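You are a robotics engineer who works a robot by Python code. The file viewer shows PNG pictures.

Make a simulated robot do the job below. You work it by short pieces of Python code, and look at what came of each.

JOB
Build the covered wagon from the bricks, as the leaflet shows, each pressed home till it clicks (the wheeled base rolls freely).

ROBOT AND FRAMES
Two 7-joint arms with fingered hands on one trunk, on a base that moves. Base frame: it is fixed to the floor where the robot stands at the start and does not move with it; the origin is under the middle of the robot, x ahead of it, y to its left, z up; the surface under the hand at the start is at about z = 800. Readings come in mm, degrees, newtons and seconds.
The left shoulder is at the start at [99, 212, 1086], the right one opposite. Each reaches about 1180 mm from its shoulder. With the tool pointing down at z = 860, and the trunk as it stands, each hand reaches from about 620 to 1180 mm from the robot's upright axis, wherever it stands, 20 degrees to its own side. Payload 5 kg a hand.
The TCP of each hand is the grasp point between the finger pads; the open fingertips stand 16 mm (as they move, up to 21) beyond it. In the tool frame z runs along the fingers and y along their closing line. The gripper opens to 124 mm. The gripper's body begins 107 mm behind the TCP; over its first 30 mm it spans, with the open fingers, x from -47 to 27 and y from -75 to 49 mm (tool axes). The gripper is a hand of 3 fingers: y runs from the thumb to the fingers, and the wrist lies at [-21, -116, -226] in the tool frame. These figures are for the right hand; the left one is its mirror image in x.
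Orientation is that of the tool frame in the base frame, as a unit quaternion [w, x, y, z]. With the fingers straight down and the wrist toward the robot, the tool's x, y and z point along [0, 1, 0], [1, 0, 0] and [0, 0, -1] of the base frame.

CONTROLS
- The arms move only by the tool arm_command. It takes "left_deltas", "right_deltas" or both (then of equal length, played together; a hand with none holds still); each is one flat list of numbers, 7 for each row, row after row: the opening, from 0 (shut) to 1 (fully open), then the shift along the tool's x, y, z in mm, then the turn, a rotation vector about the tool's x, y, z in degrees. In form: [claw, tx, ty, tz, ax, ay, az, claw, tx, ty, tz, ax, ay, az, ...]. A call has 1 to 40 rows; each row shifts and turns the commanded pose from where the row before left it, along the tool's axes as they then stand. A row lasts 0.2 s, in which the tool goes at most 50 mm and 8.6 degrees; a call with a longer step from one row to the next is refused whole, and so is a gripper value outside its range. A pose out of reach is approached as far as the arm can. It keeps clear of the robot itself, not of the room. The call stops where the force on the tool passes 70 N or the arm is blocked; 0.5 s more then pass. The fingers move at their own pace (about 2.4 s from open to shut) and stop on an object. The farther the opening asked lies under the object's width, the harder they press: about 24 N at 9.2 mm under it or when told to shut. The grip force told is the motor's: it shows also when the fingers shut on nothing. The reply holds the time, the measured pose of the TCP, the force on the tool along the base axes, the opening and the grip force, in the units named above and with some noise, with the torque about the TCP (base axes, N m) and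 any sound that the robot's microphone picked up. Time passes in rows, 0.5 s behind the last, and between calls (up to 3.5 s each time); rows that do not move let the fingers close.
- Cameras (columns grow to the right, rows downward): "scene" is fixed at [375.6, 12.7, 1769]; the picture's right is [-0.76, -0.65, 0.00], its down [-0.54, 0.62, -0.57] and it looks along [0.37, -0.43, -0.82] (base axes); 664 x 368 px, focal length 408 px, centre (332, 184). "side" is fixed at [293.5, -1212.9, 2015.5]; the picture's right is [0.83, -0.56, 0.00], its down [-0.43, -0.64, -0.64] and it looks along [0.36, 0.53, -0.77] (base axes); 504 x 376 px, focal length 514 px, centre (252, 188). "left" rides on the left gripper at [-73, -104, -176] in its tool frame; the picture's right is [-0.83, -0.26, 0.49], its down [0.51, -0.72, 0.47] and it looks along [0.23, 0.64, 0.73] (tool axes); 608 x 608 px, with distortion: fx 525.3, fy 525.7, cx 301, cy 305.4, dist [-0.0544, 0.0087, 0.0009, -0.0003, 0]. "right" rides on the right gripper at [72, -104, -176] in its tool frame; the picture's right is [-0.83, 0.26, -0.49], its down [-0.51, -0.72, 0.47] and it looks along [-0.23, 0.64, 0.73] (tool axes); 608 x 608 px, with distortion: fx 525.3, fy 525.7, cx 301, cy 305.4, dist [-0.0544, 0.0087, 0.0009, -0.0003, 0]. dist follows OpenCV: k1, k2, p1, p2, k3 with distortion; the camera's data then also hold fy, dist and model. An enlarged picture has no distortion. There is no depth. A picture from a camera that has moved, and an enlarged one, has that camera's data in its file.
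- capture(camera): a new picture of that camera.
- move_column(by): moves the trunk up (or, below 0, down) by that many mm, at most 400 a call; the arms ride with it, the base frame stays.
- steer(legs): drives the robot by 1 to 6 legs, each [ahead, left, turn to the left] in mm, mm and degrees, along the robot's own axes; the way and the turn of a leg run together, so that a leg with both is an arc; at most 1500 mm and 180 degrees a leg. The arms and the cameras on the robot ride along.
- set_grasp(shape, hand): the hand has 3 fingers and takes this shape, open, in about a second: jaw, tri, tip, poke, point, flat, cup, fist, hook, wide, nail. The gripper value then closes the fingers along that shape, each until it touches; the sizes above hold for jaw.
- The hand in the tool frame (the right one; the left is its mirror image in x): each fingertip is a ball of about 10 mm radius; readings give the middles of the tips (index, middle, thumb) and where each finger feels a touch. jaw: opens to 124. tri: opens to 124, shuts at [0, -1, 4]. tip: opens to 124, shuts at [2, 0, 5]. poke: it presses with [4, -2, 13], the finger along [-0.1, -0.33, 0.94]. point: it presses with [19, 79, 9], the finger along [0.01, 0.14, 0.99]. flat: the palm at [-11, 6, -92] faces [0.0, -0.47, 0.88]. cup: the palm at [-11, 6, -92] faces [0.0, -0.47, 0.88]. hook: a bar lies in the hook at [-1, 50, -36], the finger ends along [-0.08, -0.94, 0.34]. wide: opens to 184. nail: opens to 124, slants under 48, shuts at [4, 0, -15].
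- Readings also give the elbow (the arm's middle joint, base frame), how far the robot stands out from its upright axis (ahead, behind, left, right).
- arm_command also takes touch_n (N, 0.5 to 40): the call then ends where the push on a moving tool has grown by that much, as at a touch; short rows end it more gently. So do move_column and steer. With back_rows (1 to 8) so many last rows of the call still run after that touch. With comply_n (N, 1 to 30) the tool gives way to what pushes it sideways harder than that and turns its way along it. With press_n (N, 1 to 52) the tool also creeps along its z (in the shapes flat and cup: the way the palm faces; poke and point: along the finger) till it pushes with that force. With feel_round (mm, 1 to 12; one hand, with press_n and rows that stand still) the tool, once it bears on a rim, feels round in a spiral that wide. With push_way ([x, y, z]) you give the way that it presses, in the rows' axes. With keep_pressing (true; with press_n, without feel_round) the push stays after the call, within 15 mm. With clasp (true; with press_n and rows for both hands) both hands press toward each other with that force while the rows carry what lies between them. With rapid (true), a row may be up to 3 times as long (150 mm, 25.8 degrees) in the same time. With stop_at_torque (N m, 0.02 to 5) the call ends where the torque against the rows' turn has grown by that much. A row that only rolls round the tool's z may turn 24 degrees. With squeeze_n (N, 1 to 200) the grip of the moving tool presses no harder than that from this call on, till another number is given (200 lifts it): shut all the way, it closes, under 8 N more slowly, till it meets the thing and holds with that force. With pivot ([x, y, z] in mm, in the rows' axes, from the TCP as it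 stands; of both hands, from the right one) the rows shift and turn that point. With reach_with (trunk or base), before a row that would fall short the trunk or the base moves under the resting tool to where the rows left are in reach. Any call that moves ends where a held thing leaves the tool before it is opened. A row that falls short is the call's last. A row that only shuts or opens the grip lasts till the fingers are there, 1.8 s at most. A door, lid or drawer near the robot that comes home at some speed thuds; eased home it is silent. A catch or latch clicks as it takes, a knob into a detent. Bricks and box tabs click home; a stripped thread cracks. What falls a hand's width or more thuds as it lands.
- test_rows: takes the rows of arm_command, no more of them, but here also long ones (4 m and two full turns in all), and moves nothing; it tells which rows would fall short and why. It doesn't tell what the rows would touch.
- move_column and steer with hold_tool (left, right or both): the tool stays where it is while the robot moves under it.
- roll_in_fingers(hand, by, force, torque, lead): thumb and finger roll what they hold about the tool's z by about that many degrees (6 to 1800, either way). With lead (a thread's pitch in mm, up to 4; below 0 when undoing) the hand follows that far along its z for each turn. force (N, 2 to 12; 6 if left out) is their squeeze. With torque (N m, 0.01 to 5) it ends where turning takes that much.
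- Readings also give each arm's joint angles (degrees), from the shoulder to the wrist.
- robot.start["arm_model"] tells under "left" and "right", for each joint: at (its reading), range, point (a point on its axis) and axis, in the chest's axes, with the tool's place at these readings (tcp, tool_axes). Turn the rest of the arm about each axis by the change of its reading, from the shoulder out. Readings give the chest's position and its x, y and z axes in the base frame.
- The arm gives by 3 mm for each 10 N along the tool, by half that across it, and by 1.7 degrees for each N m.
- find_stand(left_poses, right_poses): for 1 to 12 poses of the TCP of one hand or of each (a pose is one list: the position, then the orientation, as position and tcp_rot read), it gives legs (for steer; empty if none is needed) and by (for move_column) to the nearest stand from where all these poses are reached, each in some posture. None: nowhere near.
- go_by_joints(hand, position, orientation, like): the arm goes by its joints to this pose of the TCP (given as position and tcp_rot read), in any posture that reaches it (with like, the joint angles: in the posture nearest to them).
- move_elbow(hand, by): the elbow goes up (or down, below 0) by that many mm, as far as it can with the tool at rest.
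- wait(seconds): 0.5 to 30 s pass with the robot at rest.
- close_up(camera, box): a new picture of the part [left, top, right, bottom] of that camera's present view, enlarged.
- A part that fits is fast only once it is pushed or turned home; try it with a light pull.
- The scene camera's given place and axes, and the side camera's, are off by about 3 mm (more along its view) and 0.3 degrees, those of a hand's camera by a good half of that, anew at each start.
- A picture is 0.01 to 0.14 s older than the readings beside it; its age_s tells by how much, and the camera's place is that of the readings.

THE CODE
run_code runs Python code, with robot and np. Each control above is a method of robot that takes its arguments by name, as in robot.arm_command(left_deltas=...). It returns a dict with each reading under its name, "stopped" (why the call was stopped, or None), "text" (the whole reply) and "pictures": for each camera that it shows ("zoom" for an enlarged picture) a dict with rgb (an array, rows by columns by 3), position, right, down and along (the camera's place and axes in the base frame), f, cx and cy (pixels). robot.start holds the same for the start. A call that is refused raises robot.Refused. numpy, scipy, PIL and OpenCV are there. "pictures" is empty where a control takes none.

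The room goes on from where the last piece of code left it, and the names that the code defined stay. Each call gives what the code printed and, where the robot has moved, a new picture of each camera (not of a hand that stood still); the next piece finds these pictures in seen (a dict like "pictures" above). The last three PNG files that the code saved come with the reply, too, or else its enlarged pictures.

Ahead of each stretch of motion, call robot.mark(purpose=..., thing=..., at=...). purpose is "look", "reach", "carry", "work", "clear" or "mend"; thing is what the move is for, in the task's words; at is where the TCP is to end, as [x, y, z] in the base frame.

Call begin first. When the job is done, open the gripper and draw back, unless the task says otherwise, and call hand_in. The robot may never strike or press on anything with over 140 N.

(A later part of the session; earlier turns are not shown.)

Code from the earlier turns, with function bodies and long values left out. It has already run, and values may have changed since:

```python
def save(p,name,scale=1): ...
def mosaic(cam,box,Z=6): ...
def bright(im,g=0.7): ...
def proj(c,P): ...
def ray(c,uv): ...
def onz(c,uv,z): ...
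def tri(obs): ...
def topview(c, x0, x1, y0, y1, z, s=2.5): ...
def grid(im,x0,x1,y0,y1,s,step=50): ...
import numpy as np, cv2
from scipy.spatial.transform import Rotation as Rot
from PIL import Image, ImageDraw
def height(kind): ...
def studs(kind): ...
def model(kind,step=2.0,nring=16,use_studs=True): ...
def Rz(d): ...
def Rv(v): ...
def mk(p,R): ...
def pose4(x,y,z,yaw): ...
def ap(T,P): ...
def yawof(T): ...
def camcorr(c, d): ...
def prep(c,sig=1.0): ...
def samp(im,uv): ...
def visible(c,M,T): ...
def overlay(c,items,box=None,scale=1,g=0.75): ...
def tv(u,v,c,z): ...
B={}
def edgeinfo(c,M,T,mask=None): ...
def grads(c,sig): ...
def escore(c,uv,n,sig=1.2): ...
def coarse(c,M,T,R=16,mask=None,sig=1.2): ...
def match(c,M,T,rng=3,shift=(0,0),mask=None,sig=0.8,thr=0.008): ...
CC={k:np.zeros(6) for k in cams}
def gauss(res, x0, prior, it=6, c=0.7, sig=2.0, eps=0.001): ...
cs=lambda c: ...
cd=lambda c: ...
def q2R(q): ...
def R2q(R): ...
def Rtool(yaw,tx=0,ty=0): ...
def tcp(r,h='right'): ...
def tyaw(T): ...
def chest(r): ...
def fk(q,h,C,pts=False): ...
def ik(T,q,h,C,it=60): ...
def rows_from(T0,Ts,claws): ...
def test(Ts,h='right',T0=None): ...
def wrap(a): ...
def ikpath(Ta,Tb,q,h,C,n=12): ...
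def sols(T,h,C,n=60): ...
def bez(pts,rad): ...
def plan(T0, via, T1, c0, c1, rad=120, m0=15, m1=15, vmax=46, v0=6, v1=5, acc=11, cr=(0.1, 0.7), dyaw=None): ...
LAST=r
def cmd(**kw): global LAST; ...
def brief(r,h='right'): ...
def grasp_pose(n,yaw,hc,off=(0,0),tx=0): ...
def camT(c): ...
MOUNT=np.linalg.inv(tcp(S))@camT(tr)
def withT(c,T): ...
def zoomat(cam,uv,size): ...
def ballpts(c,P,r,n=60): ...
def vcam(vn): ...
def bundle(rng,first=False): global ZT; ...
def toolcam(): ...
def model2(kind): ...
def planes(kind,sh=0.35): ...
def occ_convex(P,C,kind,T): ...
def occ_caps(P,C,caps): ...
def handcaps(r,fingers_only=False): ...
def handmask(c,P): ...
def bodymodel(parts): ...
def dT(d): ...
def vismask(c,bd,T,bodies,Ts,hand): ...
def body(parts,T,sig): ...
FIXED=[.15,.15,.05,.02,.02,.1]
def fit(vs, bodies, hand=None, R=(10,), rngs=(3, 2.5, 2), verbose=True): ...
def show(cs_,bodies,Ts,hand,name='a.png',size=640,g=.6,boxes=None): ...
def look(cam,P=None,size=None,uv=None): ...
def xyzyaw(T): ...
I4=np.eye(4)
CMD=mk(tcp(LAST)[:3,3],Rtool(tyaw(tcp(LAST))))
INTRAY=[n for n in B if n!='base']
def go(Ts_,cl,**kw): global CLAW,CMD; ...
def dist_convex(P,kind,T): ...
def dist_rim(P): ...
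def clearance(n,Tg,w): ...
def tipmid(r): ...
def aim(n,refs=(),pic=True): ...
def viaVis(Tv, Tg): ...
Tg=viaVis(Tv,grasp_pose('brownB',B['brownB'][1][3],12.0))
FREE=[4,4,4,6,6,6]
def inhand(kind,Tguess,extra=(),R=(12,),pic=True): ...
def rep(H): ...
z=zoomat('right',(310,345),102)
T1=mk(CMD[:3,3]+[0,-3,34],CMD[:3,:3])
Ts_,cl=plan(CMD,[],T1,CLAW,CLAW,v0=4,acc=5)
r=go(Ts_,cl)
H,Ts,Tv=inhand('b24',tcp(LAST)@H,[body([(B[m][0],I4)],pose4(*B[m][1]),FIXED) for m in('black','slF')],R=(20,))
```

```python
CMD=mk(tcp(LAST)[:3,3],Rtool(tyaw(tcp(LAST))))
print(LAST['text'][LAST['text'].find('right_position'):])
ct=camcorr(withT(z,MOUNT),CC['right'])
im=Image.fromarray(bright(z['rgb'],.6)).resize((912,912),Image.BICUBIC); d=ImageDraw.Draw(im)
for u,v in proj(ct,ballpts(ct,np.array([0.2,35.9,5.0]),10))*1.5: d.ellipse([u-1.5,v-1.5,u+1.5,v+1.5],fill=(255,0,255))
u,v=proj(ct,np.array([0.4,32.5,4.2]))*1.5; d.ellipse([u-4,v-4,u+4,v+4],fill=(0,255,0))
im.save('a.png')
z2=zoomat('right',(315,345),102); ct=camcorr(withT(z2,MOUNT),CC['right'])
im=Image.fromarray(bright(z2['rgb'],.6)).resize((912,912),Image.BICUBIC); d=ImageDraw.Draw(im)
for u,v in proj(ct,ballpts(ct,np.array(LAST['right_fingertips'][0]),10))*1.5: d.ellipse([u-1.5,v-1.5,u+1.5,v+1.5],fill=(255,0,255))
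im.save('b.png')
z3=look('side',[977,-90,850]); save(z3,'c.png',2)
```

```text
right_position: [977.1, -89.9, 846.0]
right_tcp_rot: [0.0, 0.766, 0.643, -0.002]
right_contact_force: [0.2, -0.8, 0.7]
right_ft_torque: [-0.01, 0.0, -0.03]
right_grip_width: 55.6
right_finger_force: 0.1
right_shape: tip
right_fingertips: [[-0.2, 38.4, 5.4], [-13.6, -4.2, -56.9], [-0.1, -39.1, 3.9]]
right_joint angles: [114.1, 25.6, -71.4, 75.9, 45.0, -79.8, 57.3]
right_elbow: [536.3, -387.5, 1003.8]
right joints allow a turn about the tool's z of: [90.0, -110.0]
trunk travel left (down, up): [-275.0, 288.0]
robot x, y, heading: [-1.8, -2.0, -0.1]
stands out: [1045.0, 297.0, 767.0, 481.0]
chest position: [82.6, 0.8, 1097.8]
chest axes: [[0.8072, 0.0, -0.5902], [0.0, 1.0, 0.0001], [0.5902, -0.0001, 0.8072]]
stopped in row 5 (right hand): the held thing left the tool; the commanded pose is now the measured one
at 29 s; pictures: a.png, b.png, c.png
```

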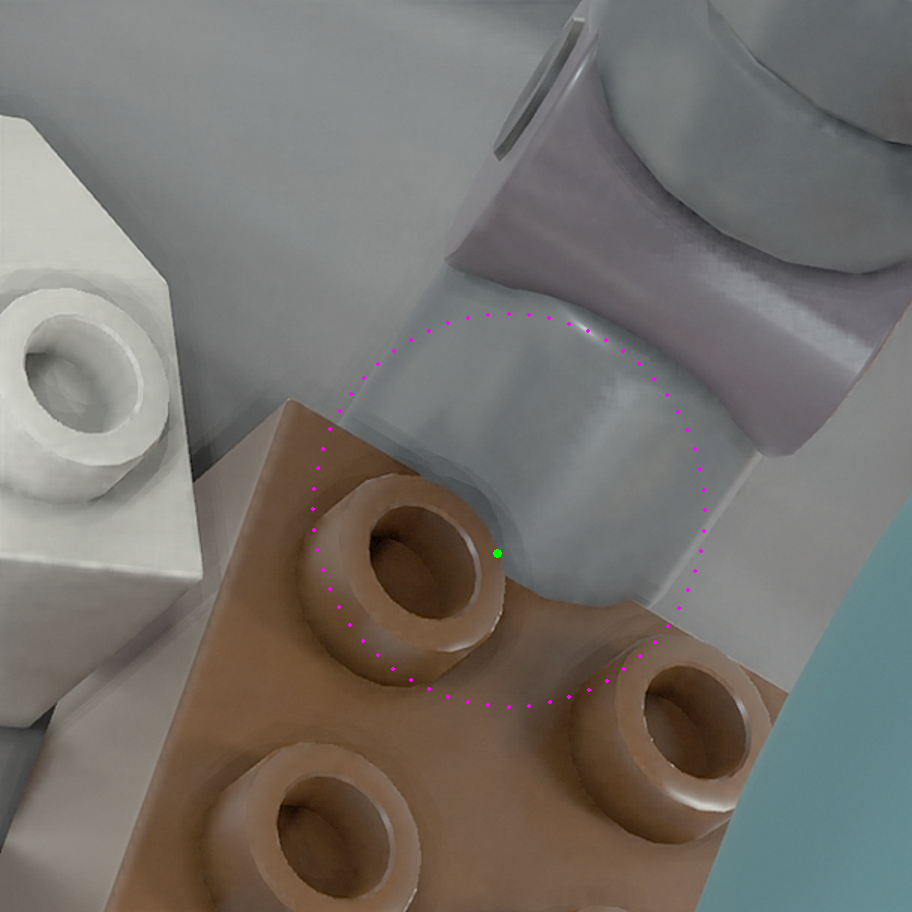

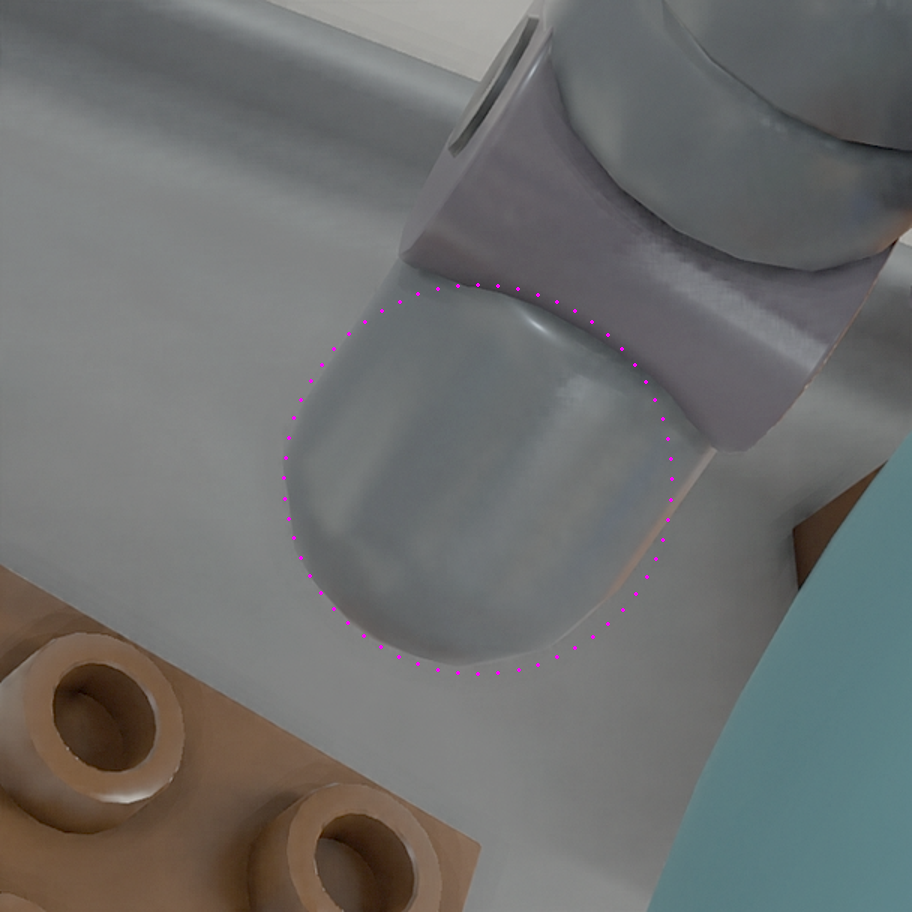

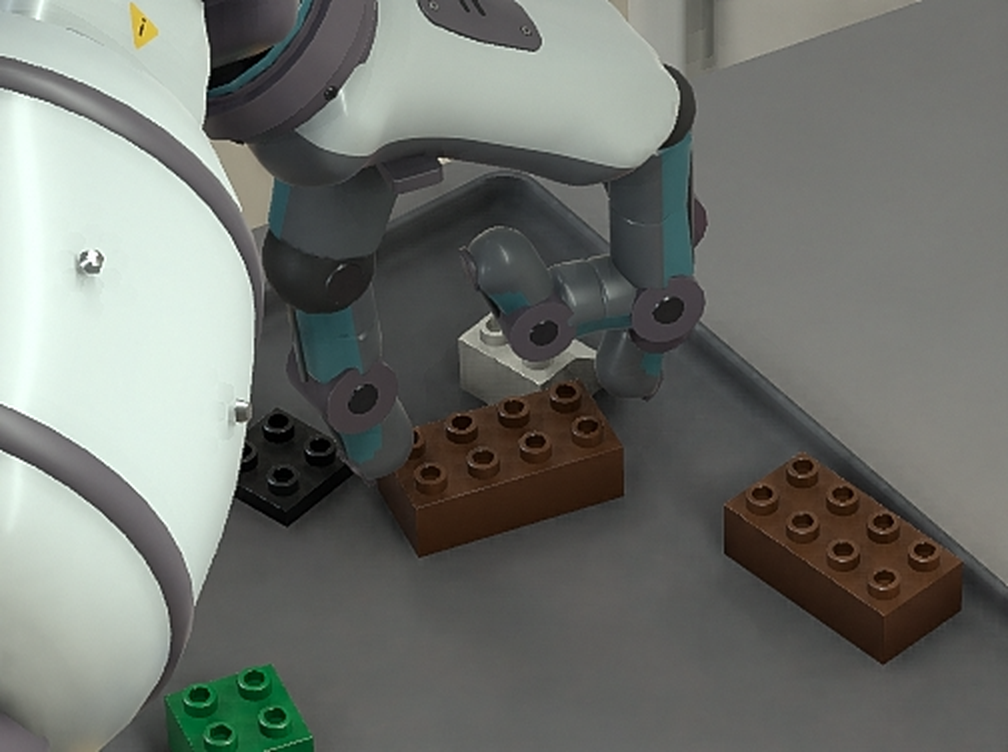

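```python
robot.mark(purpose='mend',thing='brown brick',at=[976,-87,820])
Tv=aim('brownB',pic=False); MID=np.array([0.2,-0.4,4.6])
Tg=viaVis(Tv,grasp_pose('brownB',B['brownB'][1][3],10.0)); print(Tg[:3,3])
Th=mk([*Tg[:2,3],CMD[2,3]],Tg[:3,:3])
r=go([Th]*2,[.6]*2); brief(r)
Ts_,cl=plan(CMD,[],Tg,CLAW,CLAW,v1=1.5,acc=3)
r=go(Ts_,cl,touch_n=3); brief(r)
```

```text
fit: right/0 89% of 416 | right/2 66% of 268 | right/3 93% of 252
  brick moved [-0.71 -0.36  0.   -0.65] tool vis-cmd [-0.3  -1.05 -0.3 ] 0.07
[976.20095548 -86.99147034 819.8798867 ]
t 30.1 p [973.5 -88.2 845.4] yaw -10.6 tilt [ 0.2 -0.3] F [0.2, 0.2, 0.1] w 72.0 gf 0.0 tips [-0.5, 45.3, 4.7] [-0.5, -47.9, 4.1] q [114, 25, -72, 76, 45, -80, 58] el [538, -387, 1001] stopped: None
t 31.6 p [975.6 -89.  821.3] yaw -10.6 tilt [ 0.1 -0.2] F [0.0, 1.3, 1.4] w 72.2 gf 0.0 tips [-0.5, 45.3, 4.7] [-0.5, -47.9, 4.1] q [112, 25, -72, 76, 43, -79, 58] el [538, -386, 989] stopped: None
at 32 s; pictures: scene, right, side, 248_zoom.png
```

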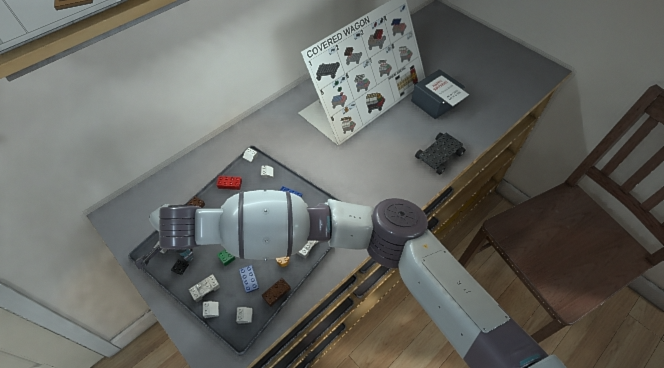

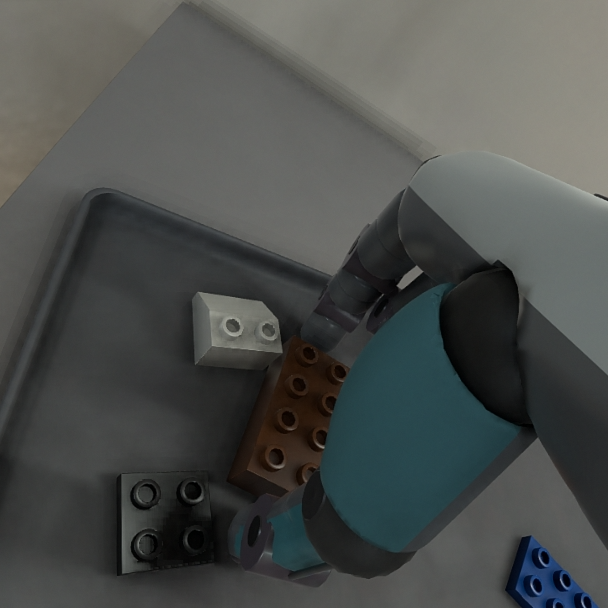

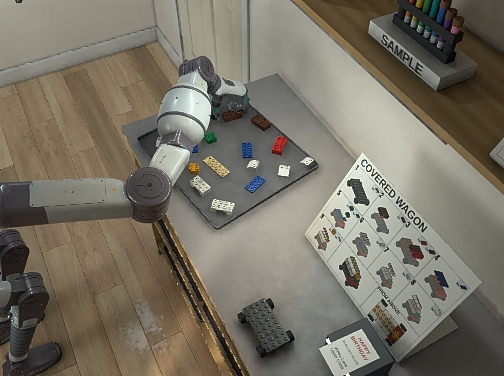

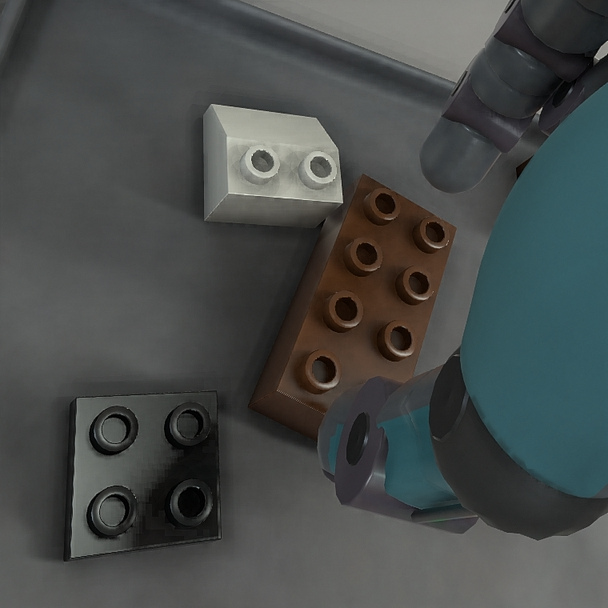

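```python
T1=mk(CMD[:3,3]+[0,1,1],CMD[:3,:3])
r=go([T1]*3,[.53]*3,squeeze_n=200); brief(r)
r=go([CMD]*3,[.48]*3); brief(r)
if r['right_contact_force'][2]<8:
    r=go([CMD]*3,[.43]*3); brief(r)
z3=look('side',[977,-90,830]); save(z3,'c.png',2)
```

```text
t 32.6 p [973.  -87.6 820.6] yaw -10.6 tilt [ 0.2 -0.3] F [-0.3, 0.4, 1.0] w 64.7 gf 0.1 tips [0.2, 42.7, 4.7] [-0.4, -42.6, 4.4] q [112, 25, -72, 76, 43, -79, 59] el [538, -385, 993] stopped: None
    {'right_mean force': [-0.08, 0.13, 0.9]}
t 33.9 p [972.7 -86.6 823.9] yaw -10.6 tilt [ 0.1 -0.2] F [0.8, 1.1, 5.6] w 57.1 gf 1.6 tips [-0.1, 38.7, 5.1] [0.4, -39.2, 3.3] q [112, 25, -72, 76, 43, -79, 58] el [536, -387, 990] stopped: None
    {'right_mean force': [0.17, 0.29, 2.66]}
t 35.0 p [974.4 -86.8 823.2] yaw -10.5 tilt [-0.1 -0.2] F [-0.5, 0.4, 5.5] w 53.6 gf 3.7 tips [-0.1, 37.3, 5.4] [-0.6, -37.4, 3.6] q [112, 25, -72, 76, 43, -79, 59] el [535, -388, 989] stopped: None
    {'right_mean force': [0.39, 0.95, 4.72], 'right_touch': [[0.4, 32.1, 5.0], None, [-0.4, -31.9, 4.5]]}
at 35 s; pictures: scene, right, side, c.png
```

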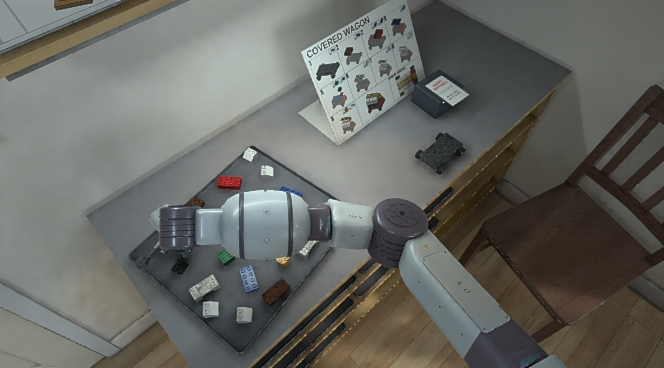

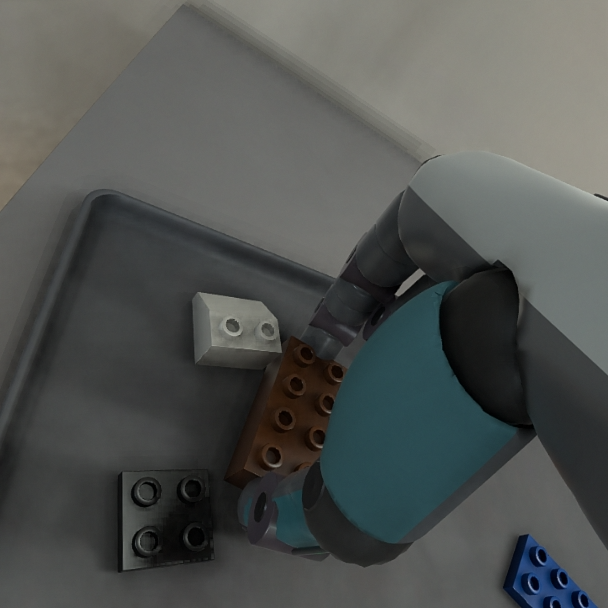

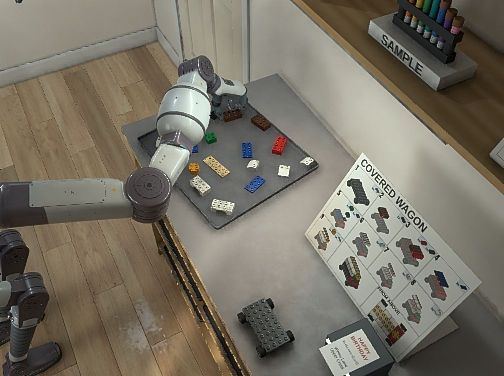

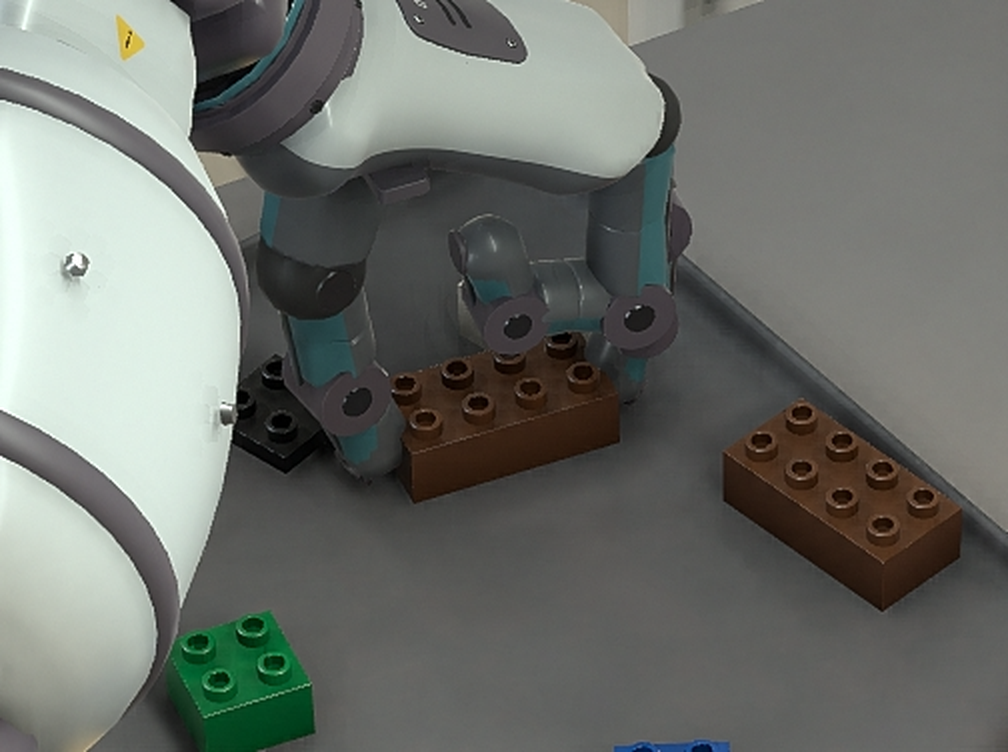

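```python
def sideview(c,T,x0,yr=(-75,75),zr=(-70,25),s=9):
    Y,Z=np.meshgrid(yr[0]+np.arange((yr[1]-yr[0])*s)/s,zr[0]+np.arange((zr[1]-zr[0])*s)/s)
    uv=proj(c,ap(T,np.stack([np.full_like(Y,x0),Y,Z],-1))).astype(np.float32)
    im=Image.fromarray(bright(cv2.remap(np.asarray(c['rgb']),uv[...,0],uv[...,1],cv2.INTER_CUBIC),.6)); d=ImageDraw.Draw(im)
    for y in range(-70,71,10): d.text(((y-yr[0])*s,0),str(y),fill=(255,255,0))
    for zz in range(-60,21,10):
        d.text((0,(zz-zr[0])*s),str(zz),fill=(255,255,0))
        for y in range(-70,71,10): d.ellipse([(y-yr[0])*s-1,(zz-zr[0])*s-1,(y-yr[0])*s+1,(zz-zr[0])*s+1],fill=(255,255,0))
    return im,d,lambda y,z:((y-yr[0])*s,(z-zr[0])*s)
H,Ts,Tv=inhand('b24',pose4(*B['brownB'][1]),[body([(B[m][0],I4)],pose4(*B[m][1]),FIXED) for m in('black','slF')],pic=False); rep(H); print(xyzyaw(Ts[0]),Tv[:3,3])
acc=np.mean([look('side',[977,-90,830])['rgb'].astype(float) for i in range(4)],0); z3['rgb']=acc.astype(np.uint8)
im,d,px=sideview(z3,Tv,0)
for t in(LAST['right_fingertips'][0],LAST['right_fingertips'][2]): d.ellipse([*px(t[1]-10,t[2]-10),*px(t[1]+10,t[2]+10)],outline=(255,0,255))
d.rectangle([*px(H[1,3]-31.8,H[2,3]-19.2),*px(H[1,3]+31.8,H[2,3])],outline=(0,255,0))
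im.save('a.png')
```

```text
fit: right/0 94% of 314 | right/1 73% of 292 | right/2 93% of 252
  in hand: bottom centre [ 0.59 -0.31 17.49] up [-0.33  0.27] x-axis heading 90.26
[974.72697603 -86.90132942 805.20087234 -10.65419879] [974.89611101 -87.46169423 822.69271172]
at 35 s; pictures: a.png
```

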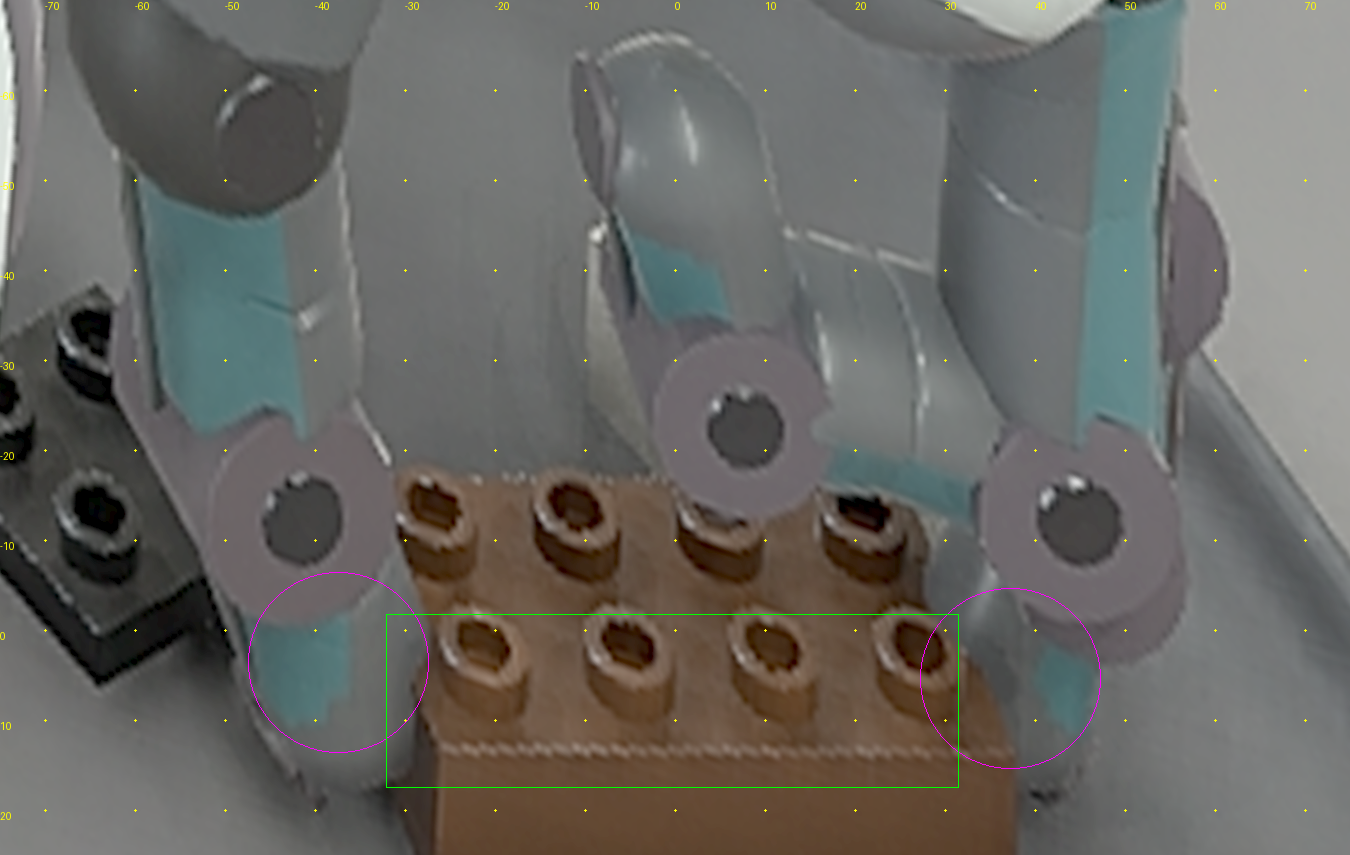

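```python
refs=[body([(B[m][0],I4)],pose4(*B[m][1]),FIXED) for m in('black','slF')]
Ts_=[mk(CMD[:3,3]+[0,0,d],CMD[:3,:3]) for d in(2,4,6,8)]
r=go(Ts_,[CLAW]*4); brief(r)
H,Ts,Tv=inhand('b24',tcp(LAST)@H,refs,R=(20,)); rep(H); print(xyzyaw(Ts[0]),Tv[:3,3])
```

```text
t 36.3 p [973.3 -85.7 828.1] yaw -10.6 tilt [ 0.1 -0.3] F [0.1, -0.2, 0.0] w 53.2 gf 1.4 tips [0.7, 35.9, 4.5] [-0.6, -37.4, 3.6] q [113, 25, -71, 76, 44, -80, 58] el [539, -383, 992] stopped: None
    {'right_touch': [[0.2, 33.2, 5.7], None, [1.0, -31.7, 4.1]]}
  fit: right/0 91% of 315 | right/1 76% of 292 | right/2 89% of 252
  in hand: bottom centre [ 0.19 -0.71 20.66] up [-0.32  0.87] x-axis heading 90.04
[973.6250887  -86.64968501 807.35391375 -10.48819221] [974.32540452 -86.90445226 828.01143909]
at 36 s; pictures: scene, right, side, a.png
```

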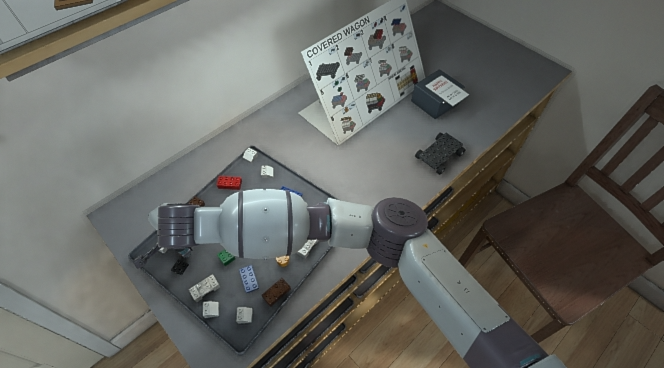

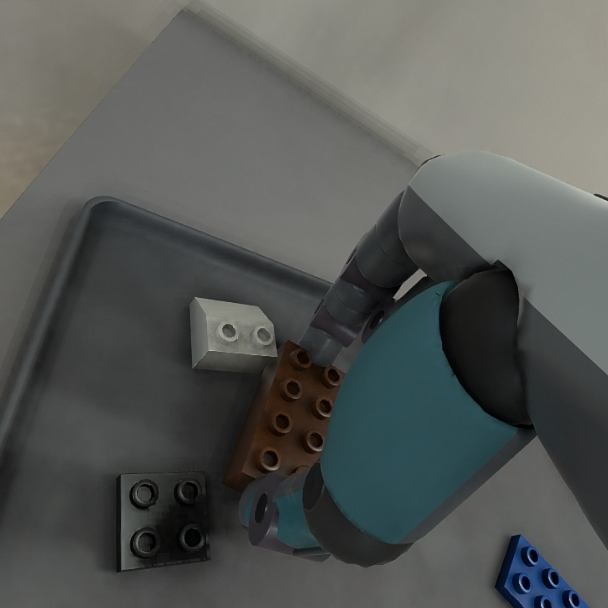

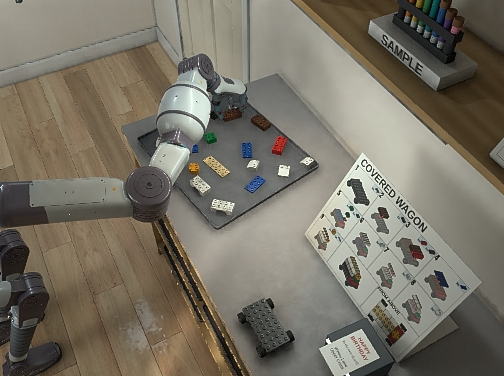

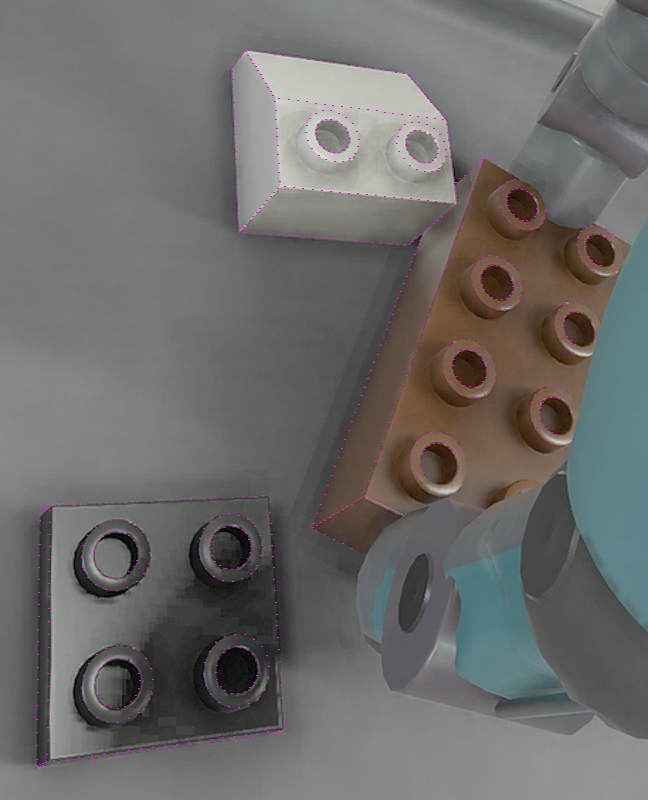

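```python
r=go([CMD]*3,[.385]*3); brief(r)
H,Ts,Tv=inhand('b24',tcp(LAST)@H,refs,R=(20,)); rep(H); print(xyzyaw(Ts[0]),Tv[:3,3])
```

```text
t 37.6 p [973.2 -86.  828.5] yaw -10.6 tilt [ 0.1 -0.3] F [-0.4, 0.1, 0.3] w 51.6 gf 10.4 tips [0.7, 35.9, 4.5] [-0.3, -35.7, 3.1] q [113, 25, -71, 76, 44, -80, 58] el [539, -383, 992] stopped: None
    {'right_mean force': [-0.15, -0.15, -0.17], 'right_touch': [[-0.5, 32.5, 5.1], None, [-0.4, -31.1, 3.9]]}
  fit: right/0 92% of 309 | right/1 72% of 292 | right/2 90% of 252
  in hand: bottom centre [ 0.38 -0.34 20.79] up [-0.37  1.26] x-axis heading 90.16
[973.90448516 -86.91151653 807.63394245 -10.60464586] [974.20095619 -87.29264859 828.42352005]
at 38 s; pictures: scene, side, a.png
```

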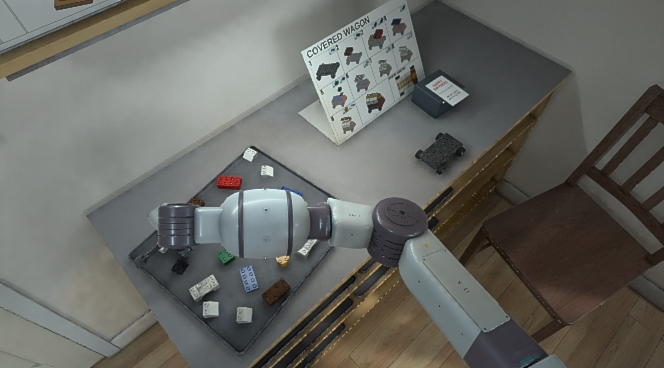

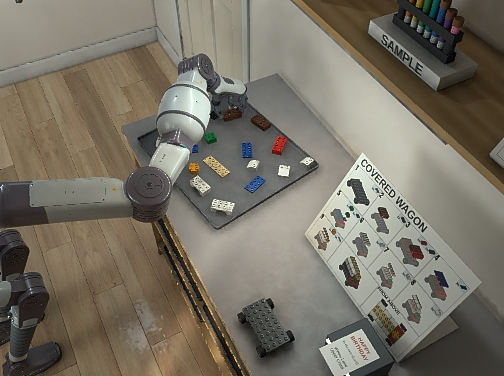

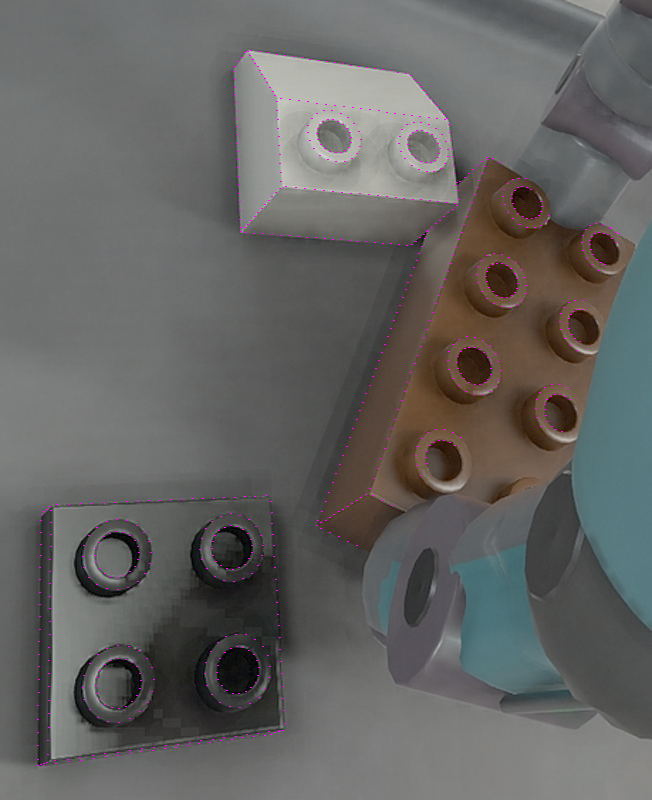

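```python
r=go([CMD]*2,[.335]*2); brief(r)
H,Ts,Tv=inhand('b24',tcp(LAST)@H,refs,R=(20,),pic=False); rep(H); print(xyzyaw(Ts[0]),Tv[:3,3])
# wagon frame: origin on the base's top, x toward the front (the robot's right), y away from the robot
pb=B['base'][1]; TW=pose4(pb[0],pb[1],pb[2]+9.6,pb[3]-180); print(xyzyaw(TW))
PARTS=[('base',pose4(0,0,-9.6,0))]
def place_tool(Tt,H,dz):
    # upright tool pose that puts the held brick's bottom centre dz over its seat Tt
    T=Tt@mk([0,0,dz],np.eye(3))@np.linalg.inv(H); R=Rtool(tyaw(T))
    return mk(Tt[:3,3]+[0,0,dz]-R@H[:3,3],R)
for y in(0,180):
    Tp=place_tool(TW@pose4(-32,16,0,y),H,15); print(y,Tp[:3,3],tyaw(Tp))
Tp=place_tool(TW@pose4(-32,16,0,0),H,18)
Ts_,cl=plan(CMD,[CMD[:3,3]+[0,0,70],[720,-540,915],Tp[:3,3]+[0,0,45]],Tp,CLAW,CLAW,rad=[60,200,45],m0=25,m1=20)
print(len(Ts_),robot.test_rows(right_deltas=rows_from(CMD,Ts_,cl))['text'])
```

```text
t 38.5 p [973.2 -86.  828.5] yaw -10.6 tilt [ 0.1 -0.3] F [0.2, -0.8, -0.3] w 49.5 gf 20.6 tips [0.1, 35.0, 5.1] [-0.1, -36.3, 3.7] q [113, 25, -71, 76, 44, -80, 58] el [539, -383, 992] stopped: None
    {'right_mean force': [0.14, 0.06, -0.39], 'right_touch': [[0.3, 32.1, 4.7], None, [0.5, -32.0, 3.9]]}
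  fit: right/0 91% of 311 | right/1 71% of 292 | right/2 91% of 252
  in hand: bottom centre [ 0.35 -0.81 20.79] up [-0.3   1.07] x-axis heading 90.12
[973.43108772 -86.83868068 807.58115525 -10.56556641] [974.19472155 -87.27366796 828.36729643]
[ 627.642129   -779.67492335  831.8497308   -95.73752454]
0 [ 646.33475956 -750.20331054  867.63587136] -95.61449846313995
180 [ 647.18735903 -748.6662417   867.63587136] 84.38550153686005
23 every row is in reach
right fingertips at the last pose, as now bent (base frame): [[641.0, -785.0, 870.0], [632.0, -746.0, 946.0], [648.0, -714.0, 871.0]]
at 39 s; pictures: scene, side, 278_zoom.png
```

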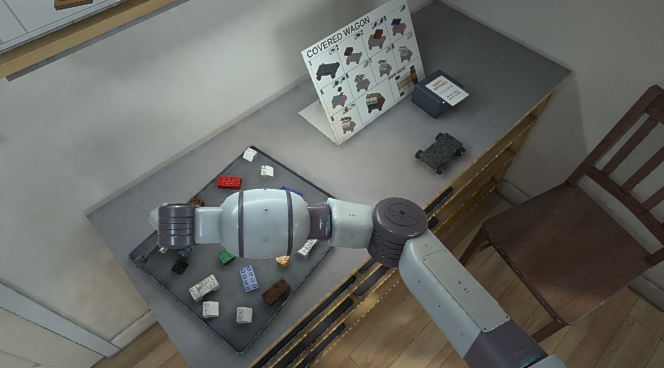

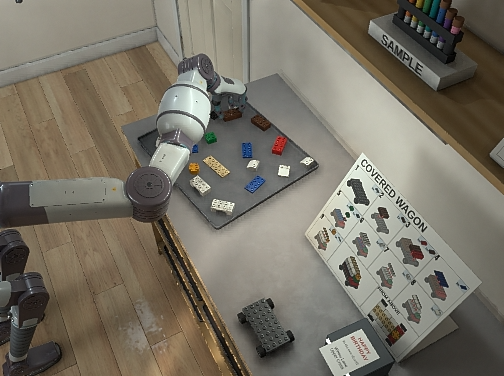

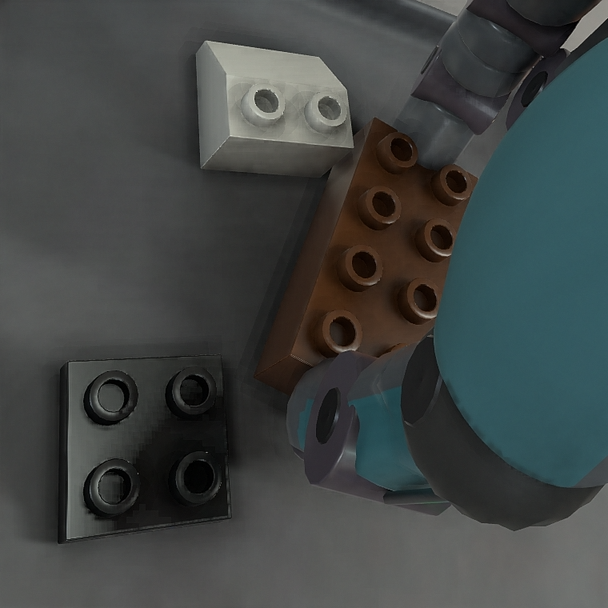

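```python
robot.mark(purpose='carry',thing='brown brick',at=[646,-750,853])
INTRAY.remove('brownB')
r=go(Ts_,cl); brief(r); print(CMD[:3,3])
def measure(kind,H,pic=True,R=(14,),use=('right','scene','side'),wsig=(3,1,.3,.05,.05,1),hsig=(2,2,2,2,2,2),size=620):
    global TW
    Tb=tcp(LAST)@H; P=(Tb[:3,3]+TW[:3,3])/2
    vs=[]
    if 'right' in use: vs.append(look('right',uv=(250,430),size=356))
    for c in('scene','side'):
        if c in use: vs.append(look(c,P+[0,0,5]))
    bod=[body([(kind,I4)],Tb,hsig),body(PARTS,TW,wsig)]
    Ts,cs_,x,sd=fit(vs,bod,LAST,R=R)
    if pic: show(cs_,bod,Ts,LAST,size=size)
    Tv=camT(cs_[0])@np.linalg.inv(toolcam()); TW=Ts[1]
    print('  wagon',xyzyaw(TW).round(2),'tool vis-read',(Tv[:3,3]-tcp(LAST)[:3,3]).round(2),'vis-cmd',(Tv[:3,3]-CMD[:3,3]).round(2))
    return Ts[0],Tv
def relerr(Tb,Tl_):
    E=np.linalg.inv(TW)@Tb; d=E[:3,3]-Tl_[:3,3]; rv=Rot.from_matrix(E[:3,:3]@Tl_[:3,:3].T).as_rotvec(degrees=True)
    print('  brick from its seat (u,v,z)',d.round(2),'turn about u,v,z',rv.round(2)); return d,rv
SEAT=pose4(-32,16,0,0)
Tb,Tv=measure('b24',H); relerr(Tb,SEAT); rep(np.linalg.inv(Tv)@Tb)
```

```text
t 43.6 p [ 644.9 -750.5  875.7] yaw -95.7 tilt [-0.5 -0.2] F [0.1, 0.3, 0.0] w 49.6 gf 19.7 tips [0.1, 35.0, 5.1] [0.9, -35.4, 3.9] q [100, 81, -59, 94, 50, -105, 100] el [199, -680, 1063] stopped: None
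    {'right_touch': [[-0.2, 32.5, 5.4], None, [1.3, -33.0, 4.0]]}
[ 646.33475956 -750.20331054  870.63587136]
  fit: right/0 93% of 310 | right/1 87% of 360 | scene/0 80% of 262 | scene/1 67% of 992 | side/0 86% of 107 | side/1 90% of 1015
  wagon [ 627.75 -779.64  831.88  -95.72] tool vis-read [-0.69 -0.1  -1.18] vis-cmd [-2.12 -0.4   3.88]
  brick from its seat (u,v,z) [ 1.2  -1.81 21.44] turn about u,v,z [ 0.17  0.27 -0.78]
  in hand: bottom centre [ 0.89 -0.47 21.19] up [-0.66  0.84] x-axis heading 90.89
at 44 s; pictures: scene, right, side, a.png
```

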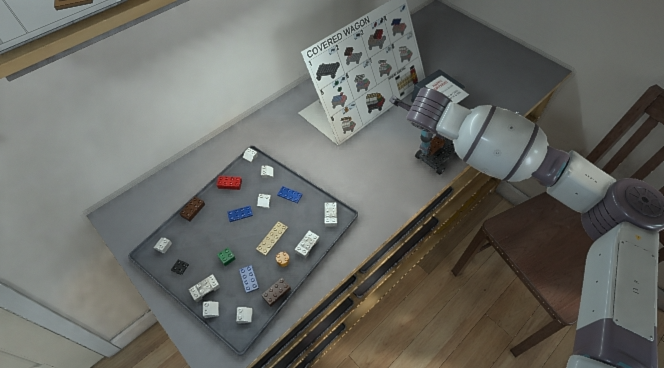

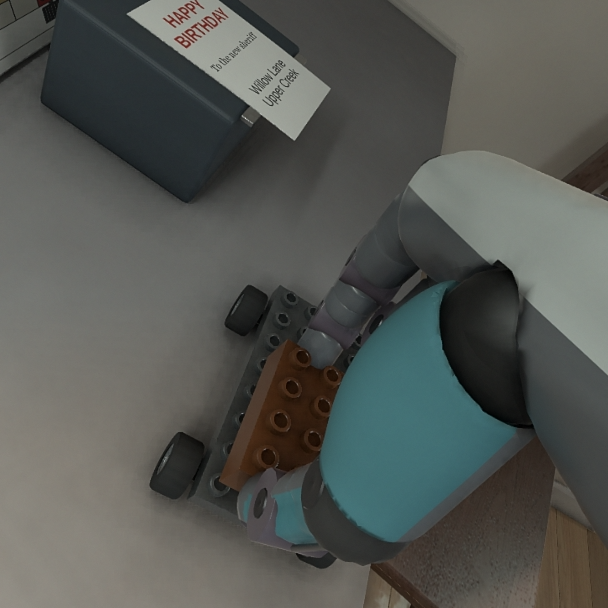

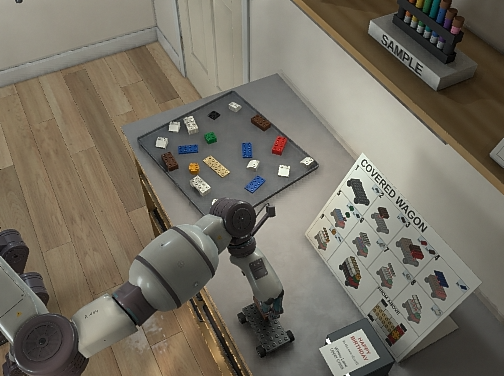

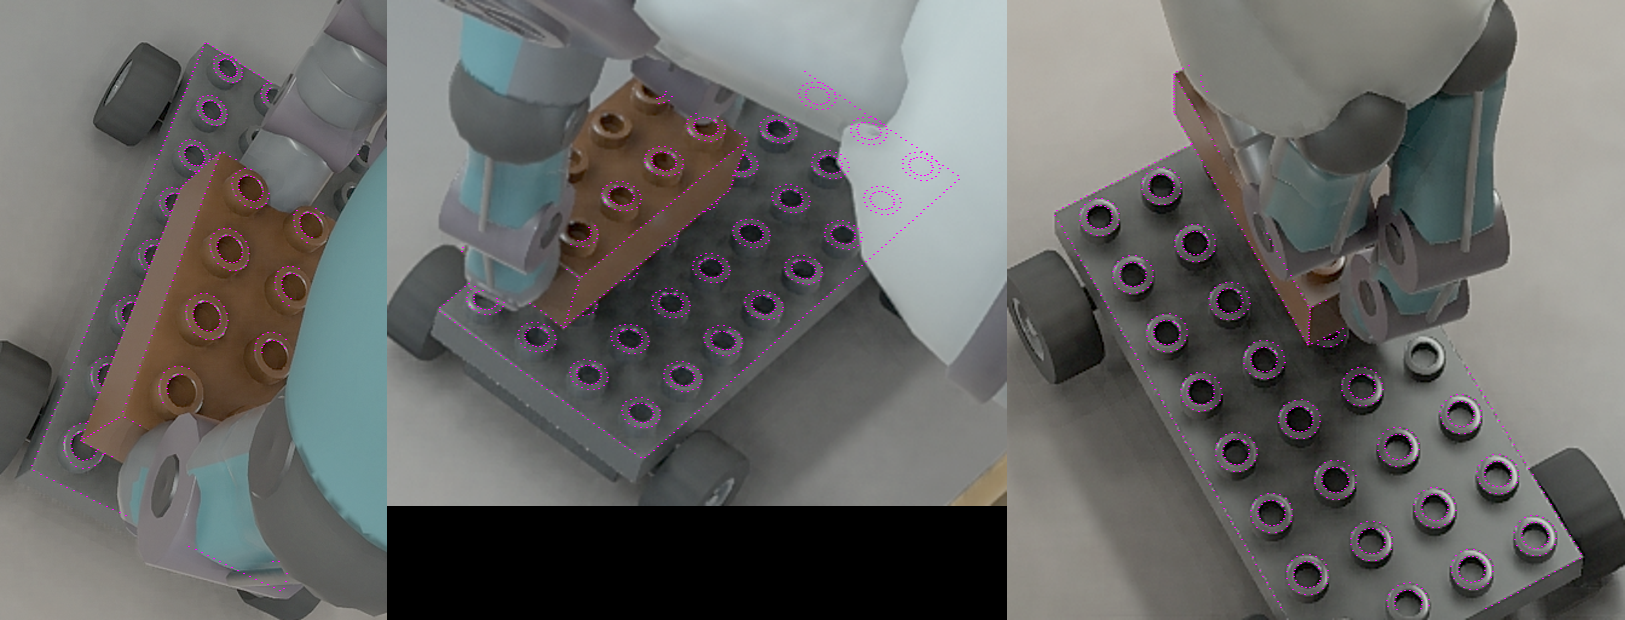

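```python
def goal_cmd(Tb,Tv,seat,dz,off=(0,0),ref=None):
    # command that moves the seen brick Tb to dz over its seat; ref: the tool pose that the present command stands for
    Hh=np.linalg.inv(Tv)@Tb; Tg=TW@mk([off[0],off[1],dz],np.eye(3))@seat@np.linalg.inv(Hh)
    ref=Tv if ref is None else ref
    return mk(CMD[:3,3]+Tg[:3,3]-ref[:3,3],Tg[:3,:3]@ref[:3,:3].T@CMD[:3,:3])
ref=Tv.copy(); ref[:3,3]=CMD[:3,3]+Tv[:3,3]-tcp(LAST)[:3,3]
Tn=goal_cmd(Tb,Tv,SEAT,8,ref=ref); H=np.linalg.inv(Tv)@Tb
Ts_,cl=plan(CMD,[],Tn,CLAW,CLAW,v0=4,v1=3,acc=3)
r=go(Ts_+[Tn],cl+[CLAW]); brief(r); print(CMD[:3,3])
Tb,Tv=measure('b24',H); relerr(Tb,SEAT); rep(np.linalg.inv(Tv)@Tb)
```

```text
t 44.9 p [ 644.7 -748.5  865.4] yaw -95.2 tilt [-0.6 -0.3] F [0.0, -0.6, -0.6] w 49.5 gf 20.2 tips [0.1, 35.0, 5.1] [0.9, -35.4, 3.9] q [103, 82, -63, 94, 50, -103, 101] el [196, -682, 1065] stopped: None
    {'right_touch': [[-0.1, 32.3, 4.4], None, [-0.2, -32.4, 4.0]]}
[ 646.89387935 -749.40188488  862.26237356]
  fit: right/0 91% of 315 | right/1 88% of 278 | scene/0 78% of 254 | scene/1 60% of 903 | side/0 85% of 107 | side/1 87% of 1017
  wagon [ 627.75 -779.71  831.88  -95.71] tool vis-read [-0.53 -0.    0.49] vis-cmd [-2.72  0.9   3.62]
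  brick from its seat (u,v,z) [-0.75 -2.28 12.52] turn about u,v,z [ 0.18  0.18 -0.03]
  in hand: bottom centre [ 0.64 -0.24 21.48] up [-0.6   0.69] x-axis heading 90.62
at 45 s; pictures: scene, right, side, a.png
```

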